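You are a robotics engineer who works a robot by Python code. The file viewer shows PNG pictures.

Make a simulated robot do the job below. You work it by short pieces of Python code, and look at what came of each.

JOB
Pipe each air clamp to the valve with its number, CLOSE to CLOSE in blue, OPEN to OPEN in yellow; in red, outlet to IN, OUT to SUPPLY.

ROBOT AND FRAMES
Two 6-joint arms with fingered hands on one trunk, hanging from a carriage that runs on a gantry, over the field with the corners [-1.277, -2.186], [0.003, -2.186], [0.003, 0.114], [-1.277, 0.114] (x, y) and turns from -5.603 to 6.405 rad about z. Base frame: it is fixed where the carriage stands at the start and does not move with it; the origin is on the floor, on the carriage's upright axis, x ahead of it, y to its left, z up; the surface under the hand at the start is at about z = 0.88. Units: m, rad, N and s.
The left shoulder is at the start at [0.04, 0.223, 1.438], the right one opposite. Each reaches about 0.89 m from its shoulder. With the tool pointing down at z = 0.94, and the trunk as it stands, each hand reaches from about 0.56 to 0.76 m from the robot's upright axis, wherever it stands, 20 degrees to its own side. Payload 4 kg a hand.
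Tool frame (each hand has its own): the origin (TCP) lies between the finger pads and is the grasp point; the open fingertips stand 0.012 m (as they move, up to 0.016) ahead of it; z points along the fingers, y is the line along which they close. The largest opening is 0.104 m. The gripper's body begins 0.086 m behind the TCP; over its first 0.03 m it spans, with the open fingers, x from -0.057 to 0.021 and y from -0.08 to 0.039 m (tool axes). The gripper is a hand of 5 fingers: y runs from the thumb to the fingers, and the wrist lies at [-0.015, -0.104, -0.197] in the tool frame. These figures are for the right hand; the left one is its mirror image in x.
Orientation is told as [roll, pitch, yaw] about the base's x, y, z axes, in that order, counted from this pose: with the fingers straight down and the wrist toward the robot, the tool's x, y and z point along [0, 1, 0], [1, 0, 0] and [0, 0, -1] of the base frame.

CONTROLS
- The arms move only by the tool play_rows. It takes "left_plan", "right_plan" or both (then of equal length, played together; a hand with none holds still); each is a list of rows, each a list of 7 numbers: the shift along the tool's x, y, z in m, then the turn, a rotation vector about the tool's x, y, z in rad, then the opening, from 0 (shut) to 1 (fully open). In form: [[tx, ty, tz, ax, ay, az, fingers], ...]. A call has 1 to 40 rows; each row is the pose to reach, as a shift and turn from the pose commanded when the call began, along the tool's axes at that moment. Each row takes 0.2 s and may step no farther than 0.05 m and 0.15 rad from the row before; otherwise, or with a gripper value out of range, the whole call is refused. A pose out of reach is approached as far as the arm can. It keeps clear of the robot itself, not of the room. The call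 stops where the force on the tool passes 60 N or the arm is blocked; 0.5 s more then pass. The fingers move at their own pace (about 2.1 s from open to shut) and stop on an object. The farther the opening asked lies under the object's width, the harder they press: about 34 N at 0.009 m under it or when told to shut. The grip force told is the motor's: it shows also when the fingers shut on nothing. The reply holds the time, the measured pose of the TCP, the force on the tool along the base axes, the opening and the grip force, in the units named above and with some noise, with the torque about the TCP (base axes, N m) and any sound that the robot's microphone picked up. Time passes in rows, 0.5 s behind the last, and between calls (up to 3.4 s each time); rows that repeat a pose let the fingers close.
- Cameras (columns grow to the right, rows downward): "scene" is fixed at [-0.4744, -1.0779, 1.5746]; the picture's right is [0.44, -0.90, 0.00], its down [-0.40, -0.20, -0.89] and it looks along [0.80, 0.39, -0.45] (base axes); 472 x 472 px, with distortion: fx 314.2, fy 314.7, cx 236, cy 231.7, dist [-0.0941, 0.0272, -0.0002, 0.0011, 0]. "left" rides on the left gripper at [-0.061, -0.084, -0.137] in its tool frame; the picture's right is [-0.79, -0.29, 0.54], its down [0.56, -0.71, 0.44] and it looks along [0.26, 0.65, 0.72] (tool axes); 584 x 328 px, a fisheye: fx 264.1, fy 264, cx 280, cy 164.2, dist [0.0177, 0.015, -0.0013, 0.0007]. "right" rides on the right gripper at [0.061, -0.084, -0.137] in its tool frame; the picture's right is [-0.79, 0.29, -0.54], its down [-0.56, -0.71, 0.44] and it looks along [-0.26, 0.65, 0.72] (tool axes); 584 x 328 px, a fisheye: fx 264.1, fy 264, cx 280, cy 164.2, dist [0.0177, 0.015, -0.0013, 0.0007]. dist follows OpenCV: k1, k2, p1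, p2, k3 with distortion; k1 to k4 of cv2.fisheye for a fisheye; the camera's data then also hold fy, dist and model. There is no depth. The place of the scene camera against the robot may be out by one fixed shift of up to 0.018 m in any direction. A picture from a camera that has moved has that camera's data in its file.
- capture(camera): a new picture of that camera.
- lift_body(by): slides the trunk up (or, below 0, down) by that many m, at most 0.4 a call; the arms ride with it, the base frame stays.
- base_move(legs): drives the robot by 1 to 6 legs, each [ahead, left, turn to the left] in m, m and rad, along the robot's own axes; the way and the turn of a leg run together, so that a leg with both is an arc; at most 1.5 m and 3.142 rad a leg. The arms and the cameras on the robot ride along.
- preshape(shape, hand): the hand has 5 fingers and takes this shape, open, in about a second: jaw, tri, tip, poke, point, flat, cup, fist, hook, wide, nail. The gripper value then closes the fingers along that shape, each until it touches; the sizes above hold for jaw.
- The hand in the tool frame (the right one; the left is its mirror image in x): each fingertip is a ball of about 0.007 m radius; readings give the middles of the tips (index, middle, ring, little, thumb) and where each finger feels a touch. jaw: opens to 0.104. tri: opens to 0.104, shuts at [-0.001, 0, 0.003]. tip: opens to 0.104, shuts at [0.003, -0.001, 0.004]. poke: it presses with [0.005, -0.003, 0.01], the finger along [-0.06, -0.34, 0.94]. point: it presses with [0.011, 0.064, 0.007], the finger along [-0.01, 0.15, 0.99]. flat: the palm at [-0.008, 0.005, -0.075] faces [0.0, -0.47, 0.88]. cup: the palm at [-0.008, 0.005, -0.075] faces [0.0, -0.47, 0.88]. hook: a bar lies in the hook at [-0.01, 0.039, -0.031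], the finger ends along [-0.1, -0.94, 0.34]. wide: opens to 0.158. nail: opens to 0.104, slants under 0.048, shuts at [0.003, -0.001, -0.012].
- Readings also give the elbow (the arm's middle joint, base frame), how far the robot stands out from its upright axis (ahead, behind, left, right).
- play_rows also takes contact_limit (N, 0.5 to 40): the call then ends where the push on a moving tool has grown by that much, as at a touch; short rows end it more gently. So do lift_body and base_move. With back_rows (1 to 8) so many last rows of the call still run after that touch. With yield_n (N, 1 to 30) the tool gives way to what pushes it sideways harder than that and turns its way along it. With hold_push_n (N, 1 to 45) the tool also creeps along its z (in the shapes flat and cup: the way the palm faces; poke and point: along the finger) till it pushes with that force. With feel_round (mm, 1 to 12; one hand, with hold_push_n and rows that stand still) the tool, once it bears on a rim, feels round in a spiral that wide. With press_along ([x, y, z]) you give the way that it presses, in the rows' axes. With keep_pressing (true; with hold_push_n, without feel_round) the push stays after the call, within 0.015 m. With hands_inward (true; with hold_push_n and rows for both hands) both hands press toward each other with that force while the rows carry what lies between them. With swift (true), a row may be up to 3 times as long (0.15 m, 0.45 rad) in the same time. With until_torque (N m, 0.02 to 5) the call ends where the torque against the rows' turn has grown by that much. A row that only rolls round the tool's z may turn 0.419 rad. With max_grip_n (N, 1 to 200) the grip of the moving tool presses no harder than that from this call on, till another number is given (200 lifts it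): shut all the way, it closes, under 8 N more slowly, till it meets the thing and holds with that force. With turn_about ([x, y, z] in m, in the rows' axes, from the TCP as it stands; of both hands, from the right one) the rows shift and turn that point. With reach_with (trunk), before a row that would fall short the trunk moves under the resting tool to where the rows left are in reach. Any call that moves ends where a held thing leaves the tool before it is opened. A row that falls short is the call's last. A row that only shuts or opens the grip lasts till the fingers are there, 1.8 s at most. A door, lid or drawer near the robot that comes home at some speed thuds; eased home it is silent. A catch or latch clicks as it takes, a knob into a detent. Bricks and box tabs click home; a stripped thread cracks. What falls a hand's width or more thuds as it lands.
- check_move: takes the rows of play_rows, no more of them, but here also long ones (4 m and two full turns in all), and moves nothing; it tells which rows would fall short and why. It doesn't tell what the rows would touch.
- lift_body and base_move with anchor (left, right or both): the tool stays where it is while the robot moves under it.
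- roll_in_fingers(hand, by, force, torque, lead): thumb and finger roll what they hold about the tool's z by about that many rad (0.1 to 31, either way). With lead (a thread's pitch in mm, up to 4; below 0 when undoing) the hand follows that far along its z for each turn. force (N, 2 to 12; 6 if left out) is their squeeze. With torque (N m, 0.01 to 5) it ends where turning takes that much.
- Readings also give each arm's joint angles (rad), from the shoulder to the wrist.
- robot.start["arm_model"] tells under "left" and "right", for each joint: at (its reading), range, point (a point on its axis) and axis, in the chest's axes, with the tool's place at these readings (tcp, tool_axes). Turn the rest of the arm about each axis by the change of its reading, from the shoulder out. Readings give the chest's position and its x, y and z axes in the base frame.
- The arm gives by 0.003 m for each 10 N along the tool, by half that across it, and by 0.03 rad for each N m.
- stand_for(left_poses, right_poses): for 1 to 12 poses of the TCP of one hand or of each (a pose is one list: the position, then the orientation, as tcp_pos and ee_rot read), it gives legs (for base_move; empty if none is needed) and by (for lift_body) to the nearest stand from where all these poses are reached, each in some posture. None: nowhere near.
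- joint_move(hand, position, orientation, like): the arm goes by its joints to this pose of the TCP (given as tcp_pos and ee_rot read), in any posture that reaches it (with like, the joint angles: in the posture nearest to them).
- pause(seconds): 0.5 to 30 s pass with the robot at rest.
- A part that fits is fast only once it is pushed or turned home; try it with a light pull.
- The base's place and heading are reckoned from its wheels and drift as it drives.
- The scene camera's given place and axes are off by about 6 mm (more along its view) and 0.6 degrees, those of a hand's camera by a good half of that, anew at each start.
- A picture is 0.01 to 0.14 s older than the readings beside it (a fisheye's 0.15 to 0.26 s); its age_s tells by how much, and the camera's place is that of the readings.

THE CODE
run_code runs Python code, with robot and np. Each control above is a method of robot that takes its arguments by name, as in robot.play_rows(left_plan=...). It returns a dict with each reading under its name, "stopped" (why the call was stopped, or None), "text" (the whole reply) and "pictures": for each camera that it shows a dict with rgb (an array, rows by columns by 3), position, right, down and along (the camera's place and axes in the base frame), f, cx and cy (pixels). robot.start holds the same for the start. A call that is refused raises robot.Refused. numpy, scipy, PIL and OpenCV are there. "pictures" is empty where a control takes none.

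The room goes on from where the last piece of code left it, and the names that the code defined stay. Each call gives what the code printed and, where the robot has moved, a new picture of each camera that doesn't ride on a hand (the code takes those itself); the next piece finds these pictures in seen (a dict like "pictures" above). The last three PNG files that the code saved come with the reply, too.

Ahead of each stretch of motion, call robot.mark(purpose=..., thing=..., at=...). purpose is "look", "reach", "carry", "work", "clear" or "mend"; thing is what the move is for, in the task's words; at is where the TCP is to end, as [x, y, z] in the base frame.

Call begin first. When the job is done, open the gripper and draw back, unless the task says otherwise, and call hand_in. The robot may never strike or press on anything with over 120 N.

Request:
begin()

```text
The code runs in /workdir/runs/start0.
time: 0.0
left_tcp_pos: [0.5928, 0.4253, 1.3667]
left_ee_rot: [-0.001, -0.002, 0.0]
left_ft_force: [-0.6, 0.1, 0.0]
left_torque: [0.0, 0.0, 0.0]
left_width: 0.1034
left_grip_force: 0.0
left_shape: jaw
left_fingertips: [[-0.0109, 0.0587, 0.0032], [0.0099, 0.0585, 0.0041], [0.0303, 0.0591, 0.0], [0.0551, 0.0555, -0.0183], [0.0001, -0.0589, 0.002]]
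left_joint angles: [1.016, 0.457, 0.0, 1.651, 0.473, -2.011, 0.038]
left_elbow: [0.3179, 0.3746, 1.2999]
right_tcp_pos: [0.3275, -0.4132, 0.982]
right_ee_rot: [0.001, 0.0, 0.0]
right_ft_force: [0.0, 0.2, 1.0]
right_torque: [-0.02, -0.02, 0.03]
right_width: 0.1037
right_grip_force: 0.1
right_shape: jaw
right_fingertips: [[0.0112, 0.0585, 0.0031], [-0.0103, 0.0589, 0.0044], [-0.0307, 0.0585, -0.0003], [-0.0552, 0.0551, -0.0172], [-0.0003, -0.0585, 0.002]]
right_joint angles: [-0.745, 0.969, 0.0, 2.168, 0.227, -0.712, 0.789]
right_elbow: [-0.0694, -0.5052, 1.2765]
trunk travel left (down, up): [-0.611, 0.189]
robot x, y, heading: [0.0011, -0.0006, 0.001]
stands out: [0.669, 0.144, 0.487, 0.588]
chest position: [-0.0005, 0.0007, 1.4376]
chest axes: [[1.0, 0.0, 0.0], [0.0, 1.0, 0.0], [0.0, 0.0, 1.0]]
at 0 s; pictures: scene
```

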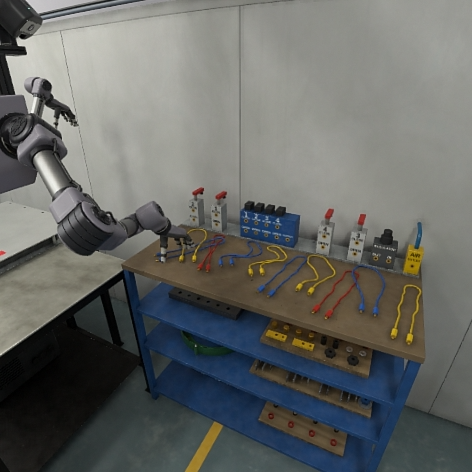

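```python
import numpy as np, cv2
from PIL import Image
print(robot.start.keys())
print(robot.start['text'] if 'text' in robot.start else '')
print(robot.start['arm_model'])
pics={}
for c in ['scene','left','right']:
    r=robot.capture(camera=c)
    p=r['pictures'][c]; pics[c]=p
    print(c,{k:v for k,v in p.items() if k!='rgb'})
im=pics['scene']['rgb']
Image.fromarray(im[170:380,130:450]).resize((1600,1050),Image.LANCZOS).save('s.png')
Image.fromarray(pics['left']['rgb']).resize((1168,656),Image.LANCZOS).save('l.png')
Image.fromarray(pics['right']['rgb']).resize((1168,656),Image.LANCZOS).save('r.png')
```

```text
dict_keys(['stopped', 'text', 'time', 'left_tcp_pos', 'left_ee_rot', 'left_ft_force', 'left_torque', 'left_width', 'left_grip_force', 'left_shape', 'left_fingertips', 'left_joint angles', 'left_elbow', 'right_tcp_pos', 'right_ee_rot', 'right_ft_force', 'right_torque', 'right_width', 'right_grip_force', 'right_shape', 'right_fingertips', 'right_joint angles', 'right_elbow', 'trunk travel left (down, up)', 'robot x, y, heading', 'stands out', 'chest position', 'chest axes', 'pictures', 'arm_model'])
time: 0.0
left_tcp_pos: [0.5928, 0.4253, 1.3667]
left_ee_rot: [-0.001, -0.002, 0.0]
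left_ft_force: [-0.6, 0.1, 0.0]
left_torque: [0.0, 0.0, 0.0]
left_width: 0.1034
left_grip_force: 0.0
left_shape: jaw
left_fingertips: [[-0.0109, 0.0587, 0.0032], [0.0099, 0.0585, 0.0041], [0.0303, 0.0591, 0.0], [0.0551, 0.0555, -0.0183], [0.0001, -0.0589, 0.002]]
left_joint angles: [1.016, 0.457, 0.0, 1.651, 0.473, -2.011, 0.038]
left_elbow: [0.3179, 0.3746, 1.2999]
right_tcp_pos: [0.3275, -0.4132, 0.982]
right_ee_rot: [0.001, 0.0, 0.0]
right_ft_force: [0.0, 0.2, 1.0]
right_torque: [-0.02, -0.02, 0.03]
right_width: 0.1037
right_grip_force: 0.1
right_shape: jaw
right_fingertips: [[0.0112, 0.0585, 0.0031], [-0.0103, 0.0589, 0.0044], [-0.0307, 0.0585, -0.0003], [-0.0552, 0.0551, -0.0172], [-0.0003, -0.0585, 0.002]]
right_joint angles: [-0.745, 0.969, 0.0, 2.168, 0.227, -0.712, 0.789]
right_elbow: [-0.0694, -0.5052, 1.2765]
trunk travel left (down, up): [-0.611, 0.189]
robot x, y, heading: [0.0011, -0.0006, 0.001]
stands out: [0.669, 0.144, 0.487, 0.588]
chest position: [-0.0005, 0.0007, 1.4376]
chest axes: [[1.0, 0.0, 0.0], [0.0, 1.0, 0.0], [0.0, 0.0, 1.0]]
{'left': {'at': [1.01543, 0.45745, 0.0, 1.65038, 0.47316, -2.0101, 0.0391], 'range': [[-1.15192, 2.96706], [-0.40143, 2.56563], [0.0, 0.0], [0.03491, 2.51327], [-2.86234, 2.86234], [-2.00713, 2.00713], [-3.00197, 3.00197]], 'point': [[0.04, 0.1524, 0.0], [0.04, 0.223, 0.0], [0.1187, 0.2686, -0.0488], [0.3183, 0.375, -0.137], [0.3885, 0.3849, -0.0618], [0.4881, 0.44, 0.1254], [0.5213, 0.44, 0.0816]], 'axis': [[0.0, -1.0, 0.0], [0.5272, 0.0, 0.8497], [0.0, 0.0, 0.0], [0.3753, -0.8972, -0.2329], [-0.4649, 0.0351, -0.8846], [-0.0313, -0.9992, -0.0232], [-0.6031, 0.0003, 0.7977]], 'slides': [False, False, False, False, False, False, False], 'tcp': [0.5929, 0.4249, -0.0716], 'tool_axes': [[0.0001, 1.0, -0.0004], [1.0, -0.0001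, 0.0016], [0.0016, -0.0004, -1.0]]}, 'right': {'at': [-0.74595, 0.96848, 0.0, 2.1677, 0.22654, -0.71175, 0.78802], 'range': [[-1.15192, 2.96706], [-0.40143, 2.56563], [0.0, 0.0], [0.03491, 2.51327], [-2.86234, 2.86234], [-2.00713, 2.00713], [-3.00197, 3.00197]], 'point': [[0.04, -0.1523, 0.0], [0.04, -0.223, 0.0], [0.0003, -0.3081, -0.0429], [-0.0701, -0.5066, -0.1637], [0.0142, -0.4814, -0.218], [0.2226, -0.4282, -0.2601], [0.2557, -0.4282, -0.304]], 'axis': [[0.0, -1.0, 0.0], [-0.7345, 0.0, 0.6786], [0.0, 0.0, 0.0], [0.5592, -0.5666, 0.6052], [0.8236, 0.4632, -0.3274], [0.5662, -0.7052, 0.4267], [0.6019, 0.0001, -0.7985]], 'slides': [False, False, False, False, False, False, False], 'tcp': [0.3271, -0.4132, -0.4573], 'tool_axes': [[-0.0001, 1.0, 0.0001], [1.0, 0.0001, 0.0002], [0.0002, 0.0001, -1.0]]}}
scene {'position': array([-0.4744, -1.0779,  1.5746]), 'right': array([ 0.4404, -0.8978,  0.    ]), 'down': array([-0.4007, -0.1966, -0.8949]), 'along': array([ 0.8034,  0.3941, -0.4463]), 'f': 314.2, 'cx': 236.0, 'cy': 231.7, 'fy': 314.7, 'dist': array([-0.0941,  0.0272, -0.0002,  0.0011,  0.    ]), 'model': 'radial', 'age_s': 0.083}
left {'position': array([0.5097, 0.3652, 1.5051]), 'right': array([-0.2865, -0.7884, -0.5443]), 'down': array([-0.705 ,  0.5581, -0.4375]), 'along': array([ 0.6488,  0.2583, -0.7158]), 'f': 264.1, 'cx': 280.0, 'cy': 164.2, 'fy': 264.0, 'dist': array([ 0.0177,  0.015 , -0.0013,  0.0007]), 'model': 'fisheye', 'age_s': 0.207}
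right {'position': array([ 0.2425, -0.3521,  1.1172]), 'right': array([ 0.2885, -0.7896,  0.5415]), 'down': array([-0.7066, -0.5573, -0.4361]), 'along': array([ 0.6462, -0.2568, -0.7187]), 'f': 264.1, 'cx': 280.0, 'cy': 164.2, 'fy': 264.0, 'dist': array([ 0.0177,  0.015 , -0.0013,  0.0007]), 'model': 'fisheye', 'age_s': 0.239}
at 0 s; pictures: s.png, l.png, r.png
```

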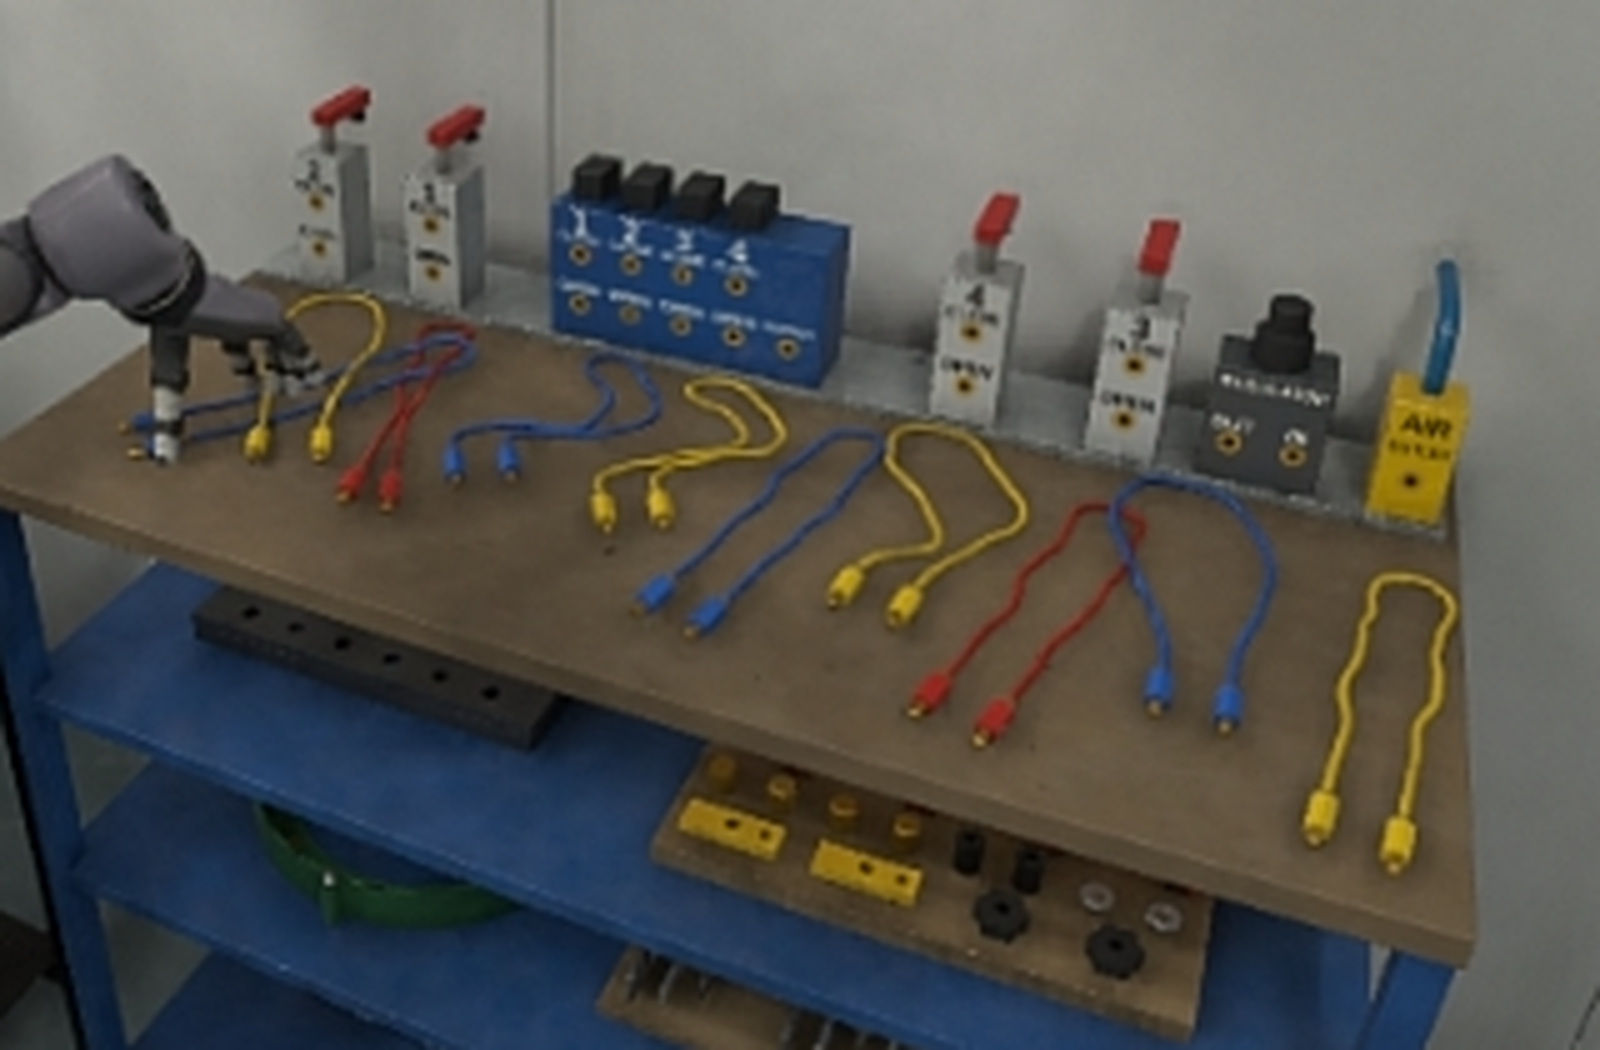

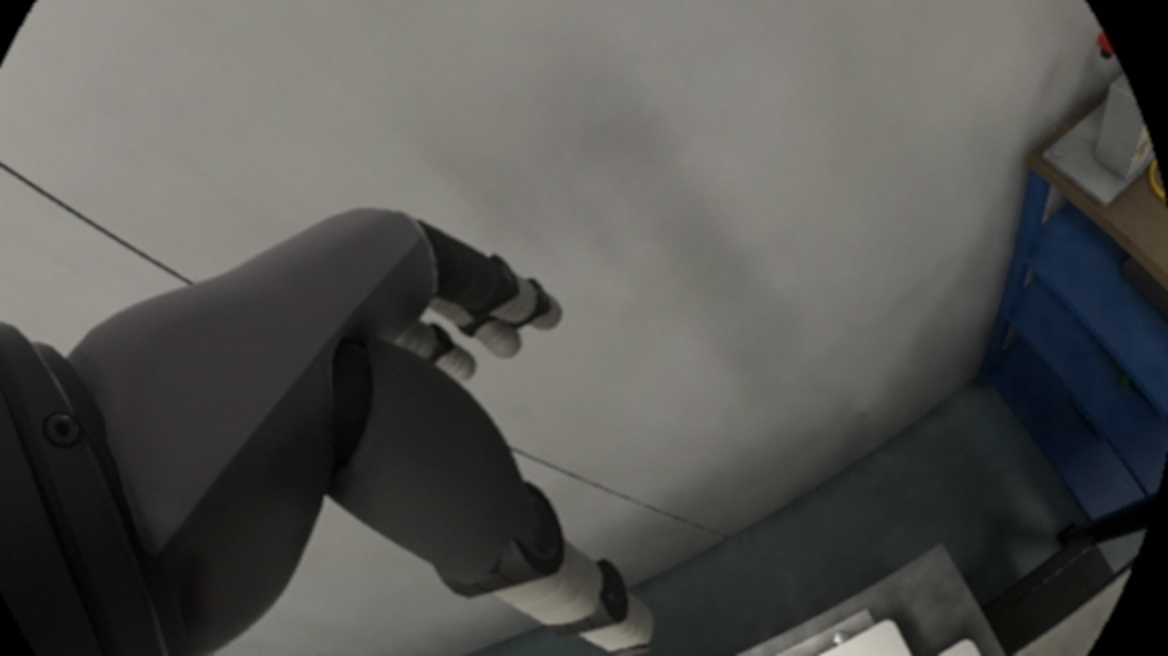

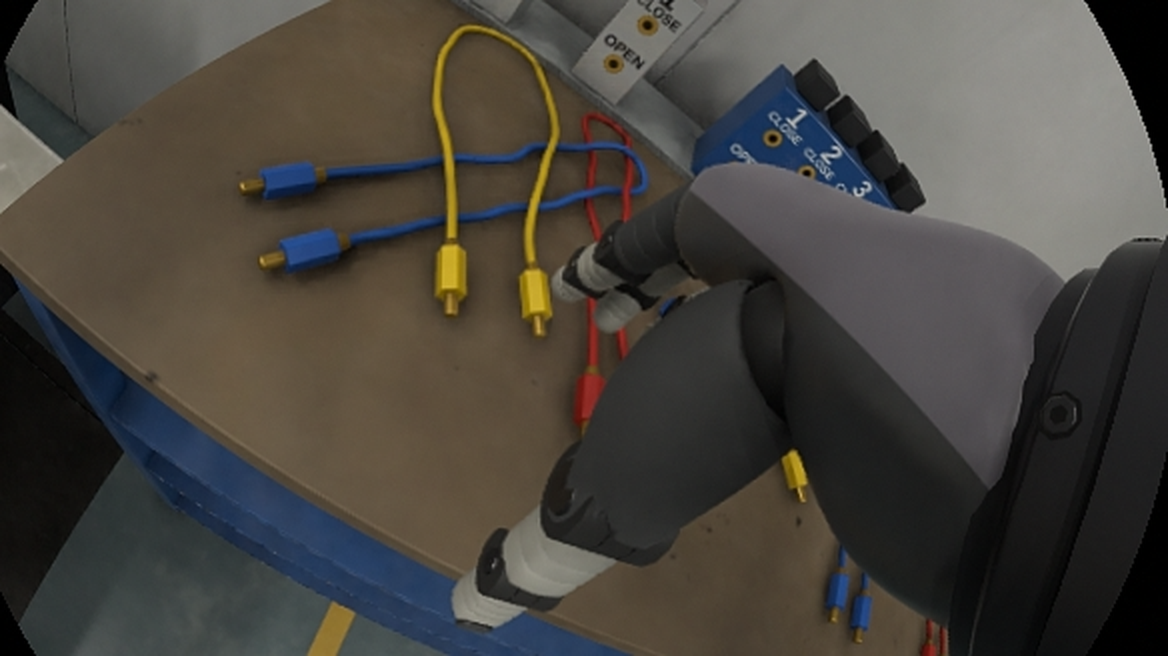

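```python
from scipy.spatial.transform import Rotation as Rot
from scipy.optimize import least_squares
np.set_printoptions(precision=4,suppress=True,linewidth=160)
def camR(p):
    R=np.array([p['right'],p['down'],p['along']],float).T
    U,_,Vt=np.linalg.svd(R); return U@Vt
def K(p): return np.array([[p['f'],0,p['cx']],[0,p['fy'],p['cy']],[0,0,1.]])
def ray(p,uv):
    uv=np.array(uv,float).reshape(-1,1,2)
    if p['model']=='fisheye': n=cv2.fisheye.undistortPoints(uv,K(p),np.array(p['dist'],float))
    else: n=cv2.undistortPoints(uv,K(p),np.array(p['dist'],float))
    n=n.reshape(-1,2); d=np.c_[n,np.ones(len(n))]@camR(p).T
    d/=np.linalg.norm(d,axis=1)[:,None]
    return d if len(d)>1 else d[0]
def proj(p,X):
    X=np.array(X,float).reshape(-1,3); c=(X-p['position'])@camR(p)
    k=np.array(p['dist'],float)
    if p['model']=='fisheye':
        r=np.hypot(c[:,0],c[:,1]); th=np.arctan2(r,c[:,2]); td=th*(1+k[0]*th**2+k[1]*th**4+k[2]*th**6+k[3]*th**8)
        s=td/np.maximum(r,1e-12); uv=np.c_[p['f']*c[:,0]*s+p['cx'],p['fy']*c[:,1]*s+p['cy']]
    else:
        x=c[:,0]/c[:,2]; y=c[:,1]/c[:,2]; r2=x*x+y*y; q=1+k[0]*r2+k[1]*r2**2+k[4]*r2**3
        uv=np.c_[p['f']*(x*q+2*k[2]*x*y+k[3]*(r2+2*x*x))+p['cx'],p['fy']*(y*q+k[2]*(r2+2*y*y)+2*k[3]*x*y)+p['cy']]
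    return uv if len(uv)>1 else uv[0]
def onplane(p,uv,ax,val):
    d=np.atleast_2d(ray(p,uv)); t=(val-p['position'][ax])/d[:,ax]; X=p['position']+t[:,None]*d
    return X if len(X)>1 else X[0]
def tri(obs):
    A=np.zeros((3,3));b=np.zeros(3)
    for p,uv in obs:
        d=ray(p,uv); M=np.eye(3)-np.outer(d,d); A+=M; b+=M@p['position']
    X=np.linalg.solve(A,b); return X,[np.round(proj(p,X)-uv,1) for p,uv in obs]
S=pics['scene']; Rp=pics['right']
s5=lambda u,v:((u+.5)/5-.5+130,(v+.5)/5-.5+170)
r2=lambda u,v:((u+.5)/2-.5,(v+.5)/2-.5)
for n,a,b in [('c1 close',(431,224),(647,25)),('c1 open',(433,272),(613,63)),('v1 close',(580,254),(772,138)),('v2 close',(631,264),(807,173)),('y tipL',(254,458),(451,312)),('y tipR',(320,460),(540,332)),('b tip',(124,428),(243,187)),('b tip2',(133,455),(263,262)),('y2 tip',(604,528),(802,498)),('b3 tip',(637,610),(834,620)),('b3 tip2',(690,633),(859,640))]:
    print(n,*tri([(S,s5(*a)),(Rp,r2(*b))]), onplane(S,s5(*a),2,0.887), onplane(Rp,r2(*b),2,0.887))
# average several scene frames for a cleaner still
st=[robot.capture(camera='scene')['pictures']['scene']['rgb'].astype(float) for i in range(12)]
Sav=np.mean(st,0)
Image.fromarray(Sav[175:290,180:310].astype(np.uint8)).resize((1300,1150),Image.BICUBIC).save('s1.png')
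Image.fromarray(Sav[195:310,305:435].astype(np.uint8)).resize((1300,1150),Image.BICUBIC).save('s2.png')
Image.fromarray(Rp['rgb'][0:180,110:400]).resize((1450,900),Image.BICUBIC).save('r.png')
```

```text
c1 close [ 0.7438 -0.3705  0.9699] [array([-0.1, -0.4]), array([-0.4,  1. ])] [ 0.9059 -0.2767  0.887 ] [ 1.0368 -0.3802  0.887 ]
c1 open [ 0.7468 -0.3696  0.9165] [array([-0. , -0.3]), array([-0.4,  0.7])] [ 0.7981 -0.3399  0.887 ] [ 0.826 -0.372  0.887]
v1 close [ 0.7382 -0.5326  0.9719] [array([-0. , -0.3]), array([-0.3,  0.6])] [ 0.9056 -0.4574  0.887 ] [ 1.0354 -0.6401  0.887 ]
v2 close [ 0.7362 -0.5848  0.9732] [array([-0. , -0.3]), array([-0.3,  0.6])] [ 0.9062 -0.5156  0.887 ] [ 1.0391 -0.7267  0.887 ]
y tipL [ 0.4249 -0.3748  0.8769] [array([-0.5,  0.6]), array([ 2.3, -1.6])] [ 0.4165 -0.3843  0.887 ] [ 0.4136 -0.3726  0.887 ]
y tipR [ 0.4482 -0.4269  0.8776] [array([-0.2,  0.3]), array([ 1. , -0.8])] [ 0.4383 -0.4352  0.887 ] [ 0.4381 -0.4232  0.887 ]
b tip [ 0.4173 -0.2368  0.8733] [array([-1.4,  0.6]), array([ 5.4, -1.3])] [ 0.4064 -0.2556  0.887 ] [ 0.402  -0.2402  0.887 ]
b tip2 [ 0.3825 -0.2778  0.877 ] [array([-1. ,  0.4]), array([ 4.2, -1.2])] [ 0.375  -0.2908  0.887 ] [ 0.3727 -0.2785  0.887 ]
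y2 tip [ 0.4532 -0.6843  0.8851] [array([-0.1,  0.2]), array([ 0.3, -0.3])] [ 0.4518 -0.6852  0.887 ] [ 0.4506 -0.6808  0.887 ]
b3 tip [ 0.3671 -0.7472  0.8851] [array([-0.3,  0.5]), array([ 1. , -0.9])] [ 0.3681 -0.7478  0.887 ] [ 0.3638 -0.7408  0.887 ]
b3 tip2 [ 0.3588 -0.7909  0.886 ] [array([-0.2,  0.4]), array([ 0.8, -0.7])] [ 0.3602 -0.7912  0.887 ] [ 0.3565 -0.7864  0.887 ]
at 0 s; pictures: s1.png, s2.png, r.png
```

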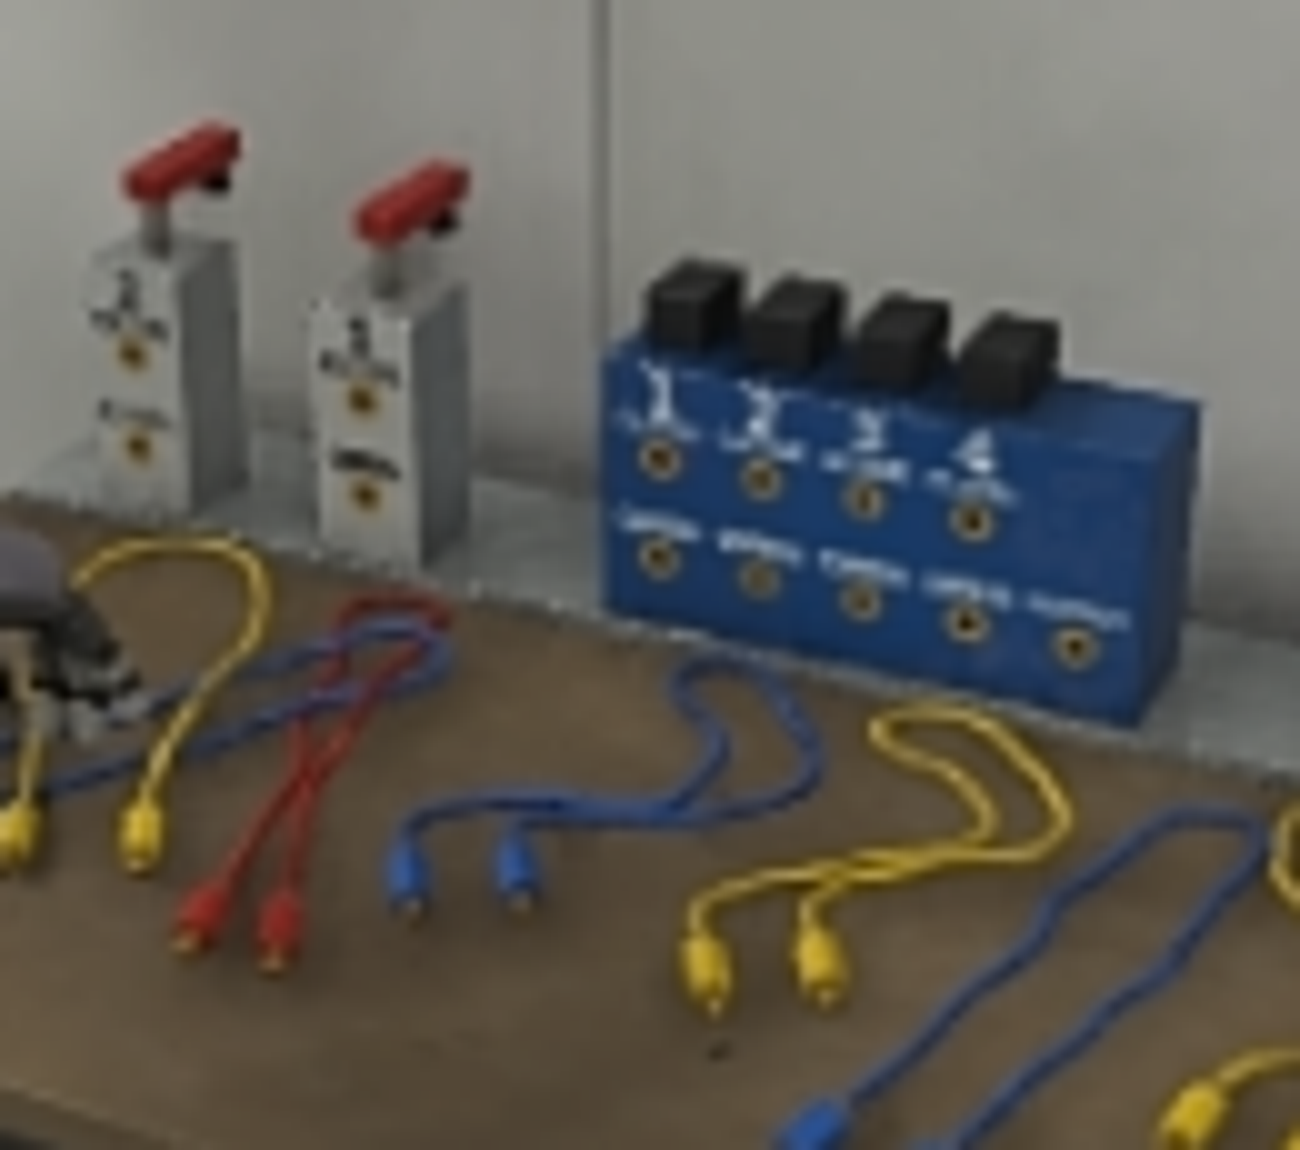

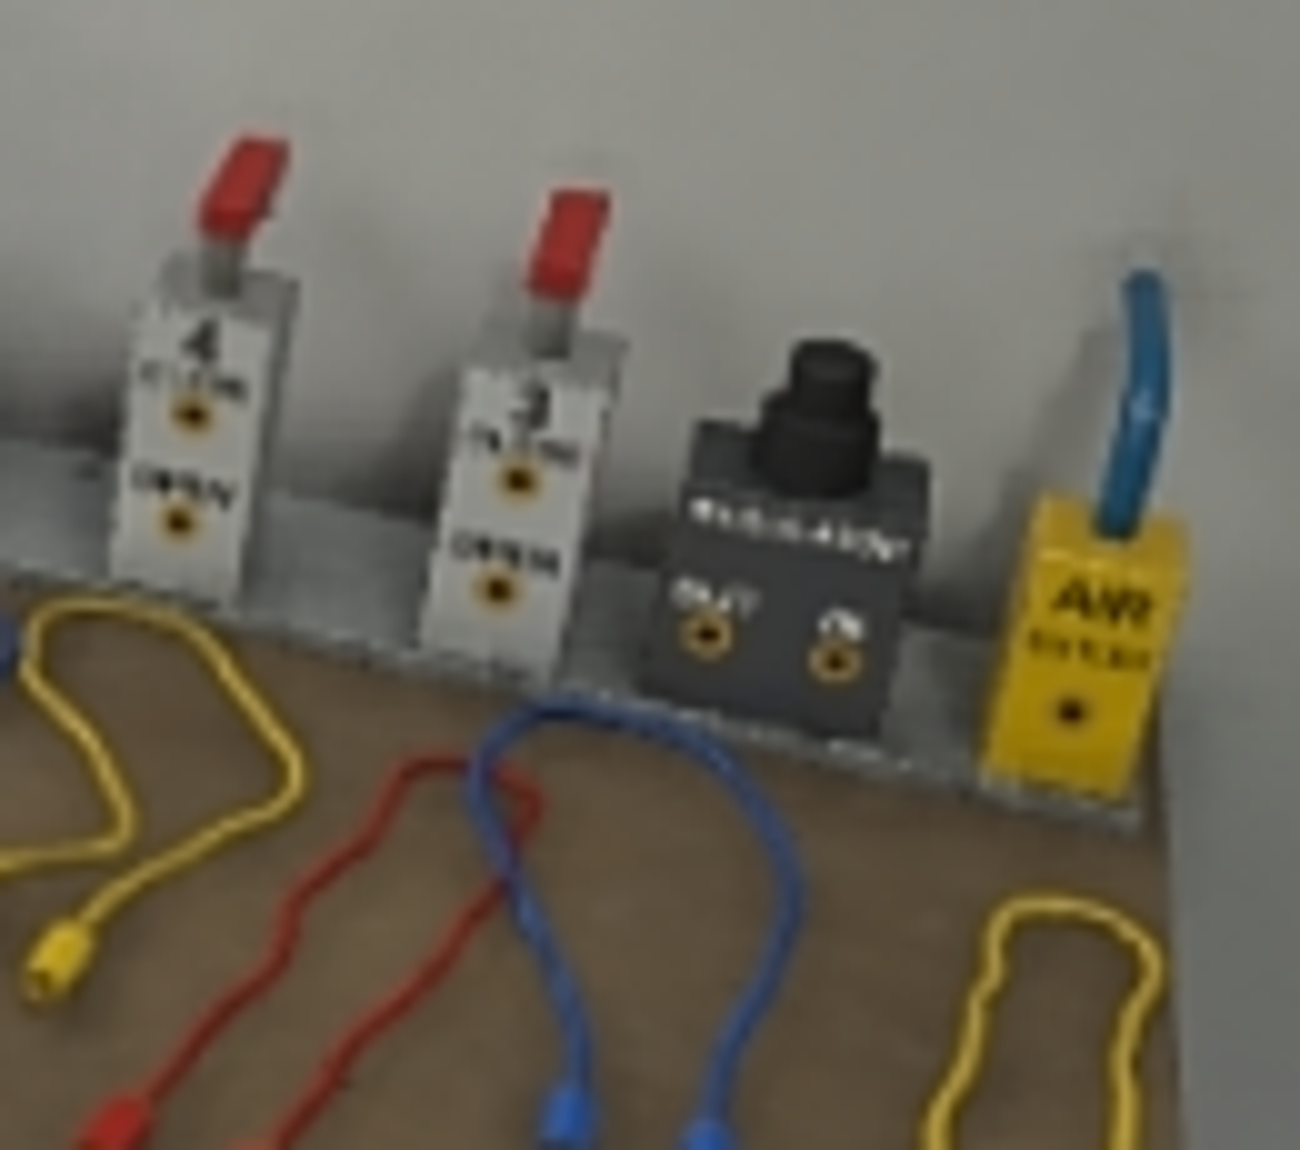

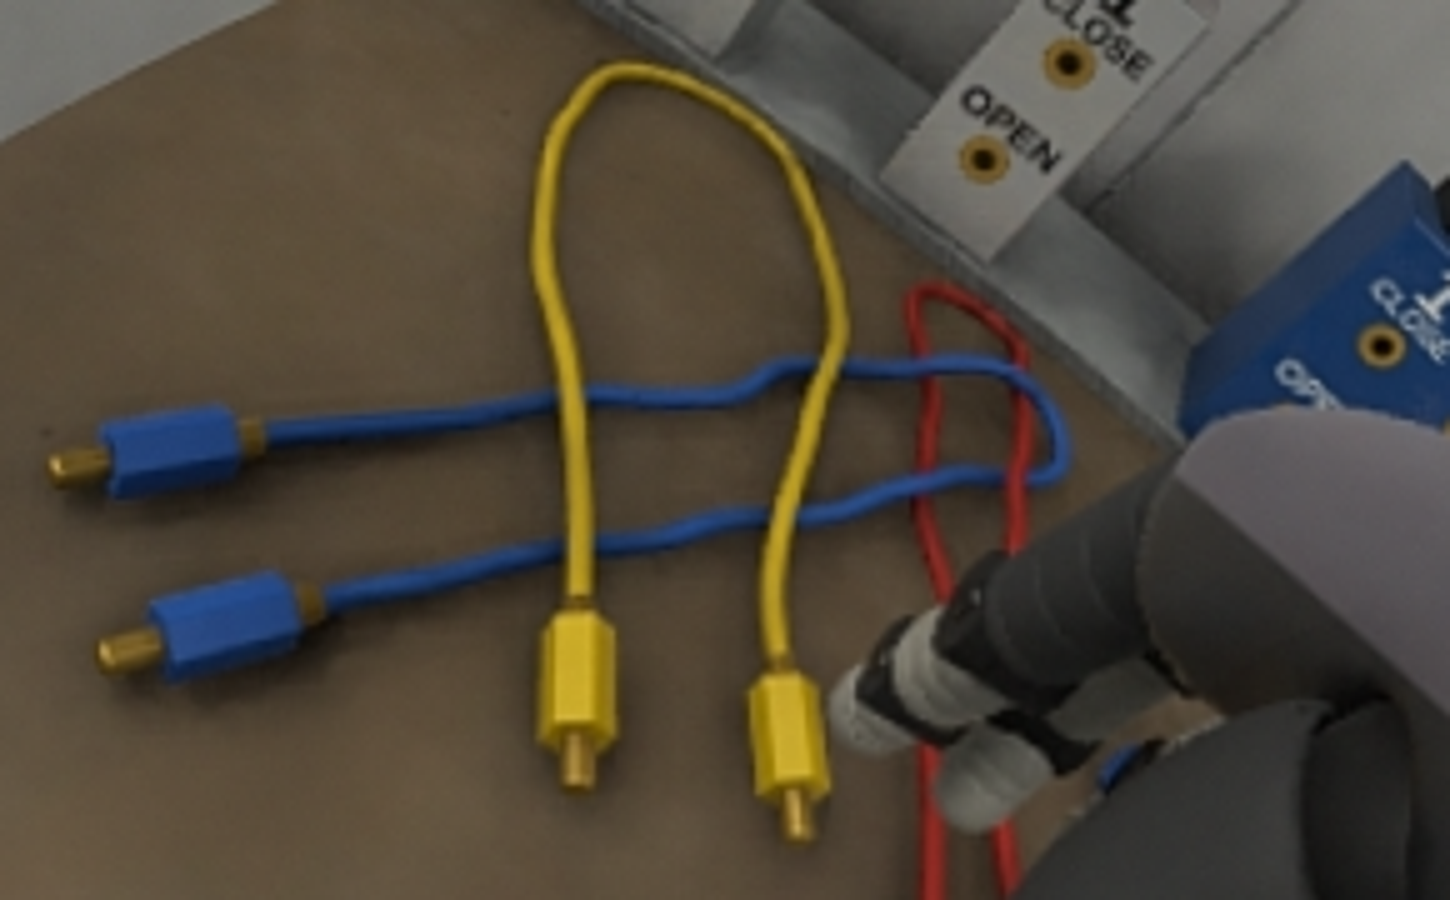

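```python
a1=lambda u,v:((u+.5)/10-.5+180,(v+.5)/10-.5+175)
a2=lambda u,v:((u+.5)/10-.5+305,(v+.5)/10-.5+195)
portpx=dict(c2C=a1(132,353),c2O=a1(138,446),c1C=a1(362,399),c1O=a1(366,495),v1C=a1(660,457),v2C=a1(761,478),v3C=a1(865,498),v4C=a1(973,520),v1O=a1(659,556),v2O=a1(760,578),v3O=a1(861,600),v4O=a1(966,622),SUP=a1(1075,646),c4C=a2(193,413),c4O=a2(178,522),c3C=a2(519,479),c3O=a2(497,590),OUT=a2(707,634),IN=a2(835,662),AIR=a2(1071,711))
for k,v in portpx.items(): print(k,onplane(S,v,0,0.74))
def topdown(p,img,x0=0.25,x1=0.85,y0=-0.1,y1=-1.45,z=0.885,res=0.001):
    xs=np.arange(x1,x0,-res); ys=np.arange(y0,y1,-res)
    Y,X=np.meshgrid(ys,xs); uv=proj(p,np.c_[X.ravel(),Y.ravel(),np.full(X.size,z)]).reshape(*X.shape,2).astype(np.float32)
    o=cv2.remap(img.astype(np.uint8),uv[...,0],uv[...,1],cv2.INTER_CUBIC)
    for x in np.arange(np.ceil(x0*10)/10,x1,0.1):
        r=int(round((x1-x)/res)); cv2.line(o,(0,r),(12,r),(255,255,255),1); cv2.putText(o,'%.1f'%x,(14,r+4),0,0.4,(255,255,255))
    for y in np.arange(np.floor(y0*10)/10,y1,-0.1):
        c=int(round((y0-y)/res)); cv2.line(o,(c,0),(c,12),(255,255,255),1); cv2.putText(o,'%.1f'%y,(c-12,24),0,0.4,(255,255,255))
    return o
Image.fromarray(topdown(S,Sav)).save('t.png')
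Image.fromarray(topdown(Rp,Rp['rgb'],x0=0.3,x1=0.8,y0=-0.15,y1=-0.65,res=0.0005,z=0.888)).save('t2.png')
```

```text
c2C [ 0.74   -0.2399  0.9693]
c2O [ 0.74   -0.2399  0.9182]
c1C [ 0.74   -0.3727  0.9693]
c1O [ 0.74   -0.3733  0.9181]
v1C [ 0.74   -0.5316  0.9702]
v2C [ 0.74   -0.5826  0.9699]
v3C [ 0.74   -0.6336  0.9703]
v4C [ 0.74   -0.6852  0.9702]
v1O [ 0.74   -0.5319  0.9191]
v2O [ 0.74   -0.5836  0.9189]
v3O [ 0.74   -0.634   0.9187]
v4O [ 0.74  -0.685  0.919]
SUP [ 0.74   -0.7366  0.9187]
c4C [ 0.74   -0.895   0.9711]
c4O [ 0.74   -0.8952  0.9185]
c3C [ 0.74   -1.0288  0.9711]
c3O [ 0.74   -1.0287  0.9188]
OUT [ 0.74   -1.1123  0.9193]
IN [ 0.74   -1.1619  0.9191]
AIR [ 0.74   -1.2503  0.9198]
at 0 s; pictures: t.png, t2.png
```

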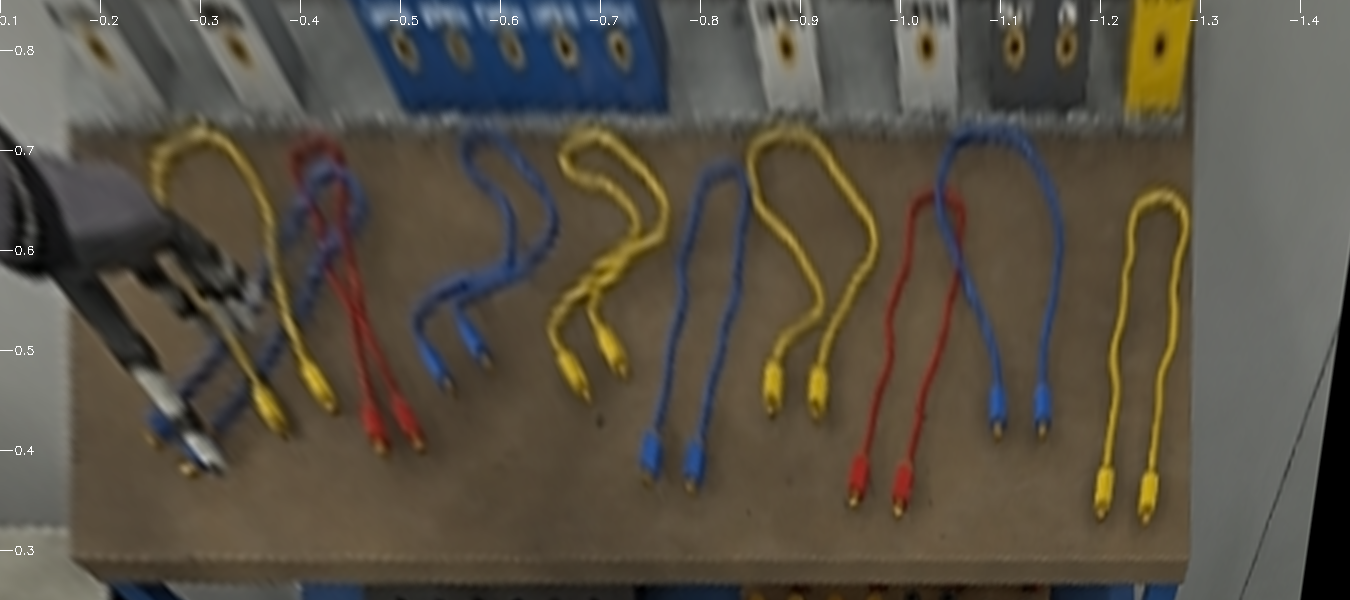

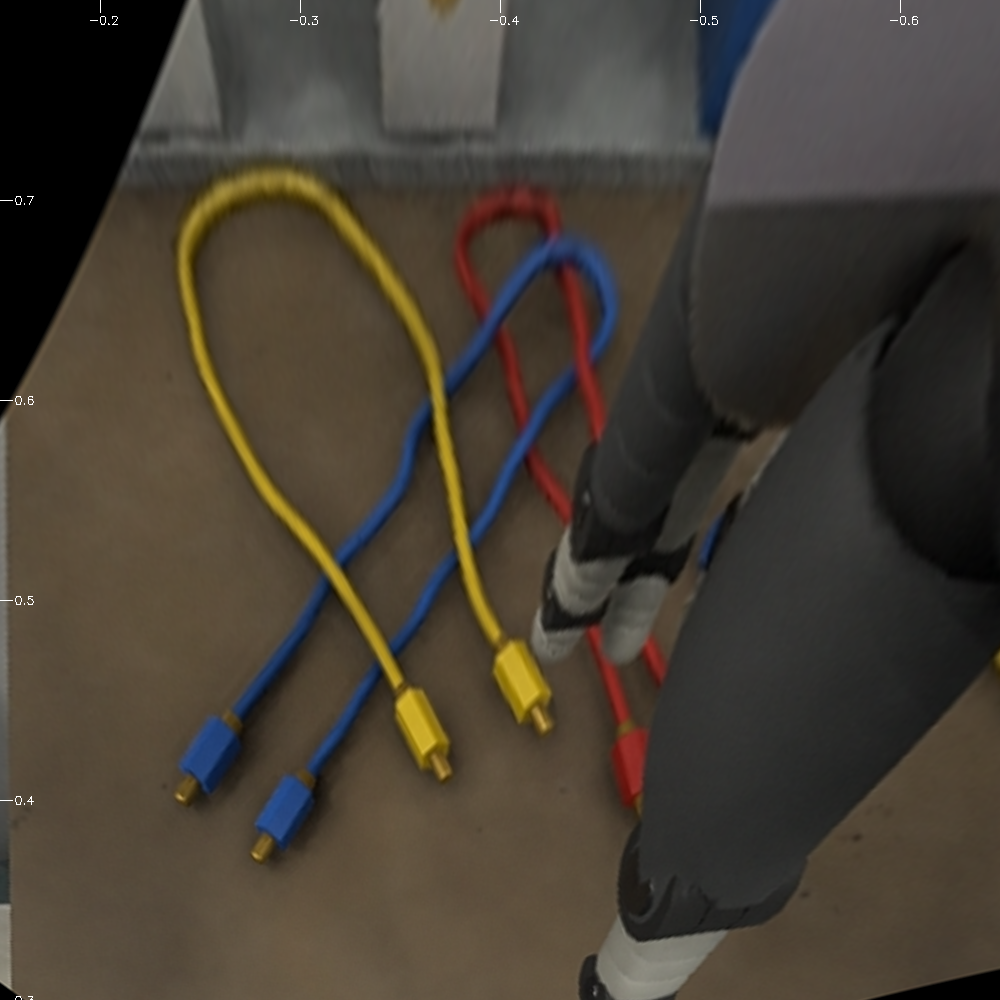

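```python
import time
AM=robot.start['arm_model']
R0=np.array([[0,1,0],[1,0,0],[0,0,-1.]]).T
def rpy2R(e): return Rot.from_euler('xyz',e).as_matrix()@R0
def R2rpy(R): return Rot.from_matrix(R@R0.T).as_euler('xyz')
def rv(v): return Rot.from_rotvec(v).as_matrix()
def rodr(a,t):
    Kx=np.array([[0,-a[2],a[1]],[a[2],0,-a[0]],[-a[1],a[0],0]]); return np.eye(3)+np.sin(t)*Kx+(1-np.cos(t))*Kx@Kx
JI=[0,1,3,4,5,6]
def fk(h,q,pts=False):
    m=AM[h]; R=np.eye(3); t=np.zeros(3); P=[]
    for j,qq in zip(JI,q):
        a=np.array(m['axis'][j]); a=a/np.linalg.norm(a); p=np.array(m['point'][j]); P.append(R@p+t)
        Rj=rodr(a,qq-m['at'][j]); t=R@(p-Rj@p)+t; R=R@Rj
    o=(R@np.array(m['tcp'])+t, R@np.array(m['tool_axes']).T)
    return o+(np.array(P),) if pts else o
LIM={h:np.array([AM[h]['range'][j] for j in JI]) for h in AM}
def Rz(a): return rodr([0,0,1],a)
def ik(h,p,R,stand,q0):
    # stand = x,y,heading,chest z
    Rb=Rz(stand[2]); pc=Rb.T@(np.array(p)-[stand[0],stand[1],stand[3]]); Rc=Rb.T@R
    def f(q):
        a,b=fk(h,q); return np.r_[a-pc,0.2*Rot.from_matrix(b@Rc.T).as_rotvec()]
    s=least_squares(f,np.clip(q0,LIM[h][:,0]+1e-4,LIM[h][:,1]-1e-4),bounds=(LIM[h][:,0],LIM[h][:,1]),xtol=1e-6,ftol=1e-8,max_nfev=40)
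    return s.x,np.linalg.norm(s.fun)
def gripR(psi,alpha,roll=0.,h='right'):
    # plug points along heading psi; tool leans back by alpha; roll about the plug axis
    d=np.array([np.cos(psi),np.sin(psi),0]); dn=np.array([0,0,-1.])
    z=np.sin(alpha)*d+np.cos(alpha)*dn; x=np.cos(alpha)*d-np.sin(alpha)*dn
    if h=='left': x=-x
    R=np.array([x,np.cross(z,x),z]).T
    return rodr(d,roll)@R
qR=np.array(robot.start['right_joint angles'])[JI]
al=np.radians(27)
for cz in [1.44,1.3,1.2]:
  for dy in [-0.1,0.1,0.25,0.4,0.55]:
    st_=[0,dy,0,cz]; q=qR.copy(); out=[]
    q,e=ik('right',[0.42,0,1.0],gripR(np.pi/2,al),st_,np.array([0,0.4,1.8,0,-1.2,0.3]))
    for psi in [2.2,2.7,np.pi]: q,e=ik('right',[0.42,0,0.893],gripR(psi,al),st_,q)
    s='pick %s %.3f'%(np.round(q,2),e)
    for u in np.linspace(0,1,8)[1:]:
        q,e=ik('right',[0.42+0.3*u,0,0.918+0.1*np.sin(np.pi*u)],gripR(np.pi*(1-u),al),st_,q); out.append(e)
    print(cz,dy,s,'| ins',np.round(q,2),np.round(e,3),'max',np.round(max(out),3))
```

```text
1.44 -0.1 pick [ 0.94 -0.4   0.03  0.6  -1.26 -1.31] 0.010 | ins [ 0.81 -0.4   0.03 -1.5  -0.61  2.91] 0.136 max 0.136
1.44 0.1 pick [ 0.45 -0.13  1.08  0.59 -1.87 -1.25] 0.000 | ins [ 0.9  -0.34  0.03 -1.18 -0.94  2.66] 0.044 max 0.044
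1.44 0.25 pick [ 0.49  0.15  1.    0.79 -1.93 -1.39] 0.000 | ins [ 0.91 -0.15  0.03 -1.11 -0.85  2.54] 0.02 max 0.02
1.44 0.4 pick [ 0.8   0.36  0.33  0.72 -1.79 -1.82] 0.007 | ins [ 0.91  0.07  0.03 -1.   -0.68  2.4 ] 0.021 max 0.08
1.44 0.55 pick [ 0.79  0.55  0.33  0.71 -1.72 -2.01] 0.057 | ins [ 0.9   0.27  0.03 -0.89 -0.48  2.26] 0.051 max 0.051
1.3 -0.1 pick [ 0.6  -0.4   1.08  0.65 -1.95 -0.93] 0.052 | ins [ 1.16 -0.4   0.03 -0.61 -0.86  2.2 ] 0.153 max 0.153
1.3 0.1 pick [ 0.33 -0.04  1.64  0.93 -2.01 -0.87] 0.054 | ins [ 1.11 -0.4   0.03 -1.02 -1.22  2.48] 0.003 max 0.028
1.3 0.25 pick [ 0.31  0.37  1.68  1.28 -2.01 -0.89] 0.041 | ins [ 0.81 -0.21  0.7  -0.89 -1.27  2.03] 0.0 max 0.0
1.3 0.4 pick [ 0.36  0.64  1.45  1.39 -2.01 -1.14] 0.038 | ins [ 0.81  0.04  0.74 -0.67 -1.16  1.86] 0.0 max 0.0
1.3 0.55 pick [ 1.05  0.6   0.23  0.62 -2.01 -1.97] 0.018 | ins [ 1.14  0.27  0.03 -0.67 -0.73  1.92] 0.002 max 0.057
1.2 -0.1 pick [ 0.69 -0.4   1.18  0.8  -2.01 -0.72] 0.078 | ins [ 1.39 -0.4   0.03 -0.32 -1.15  2.04] 0.159 max 0.159
1.2 0.1 pick [ 0.35  0.14  1.95  1.36 -2.01 -0.5 ] 0.074 | ins [ 1.11 -0.4   0.42 -0.89 -1.46  2.14] 0.025 max 0.039
1.2 0.25 pick [ 0.36  0.54  1.89  1.6  -2.01 -0.6 ] 0.047 | ins [ 0.87 -0.23  0.92 -0.86 -1.46  1.83] 0.0 max 0.009
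1.2 0.4 pick [ 0.38  0.83  1.66  1.7  -2.01 -0.89] 0.043 | ins [ 0.87  0.04  0.96 -0.62 -1.39  1.68] 0.0 max 0.01
1.2 0.55 pick [ 0.42  1.    1.36  1.61 -2.01 -1.27] 0.066 | ins [ 0.99  0.29  0.69 -0.42 -1.17  1.59] 0.0 max 0.041
at 0 s; pictures: none, as the robot has not moved
```

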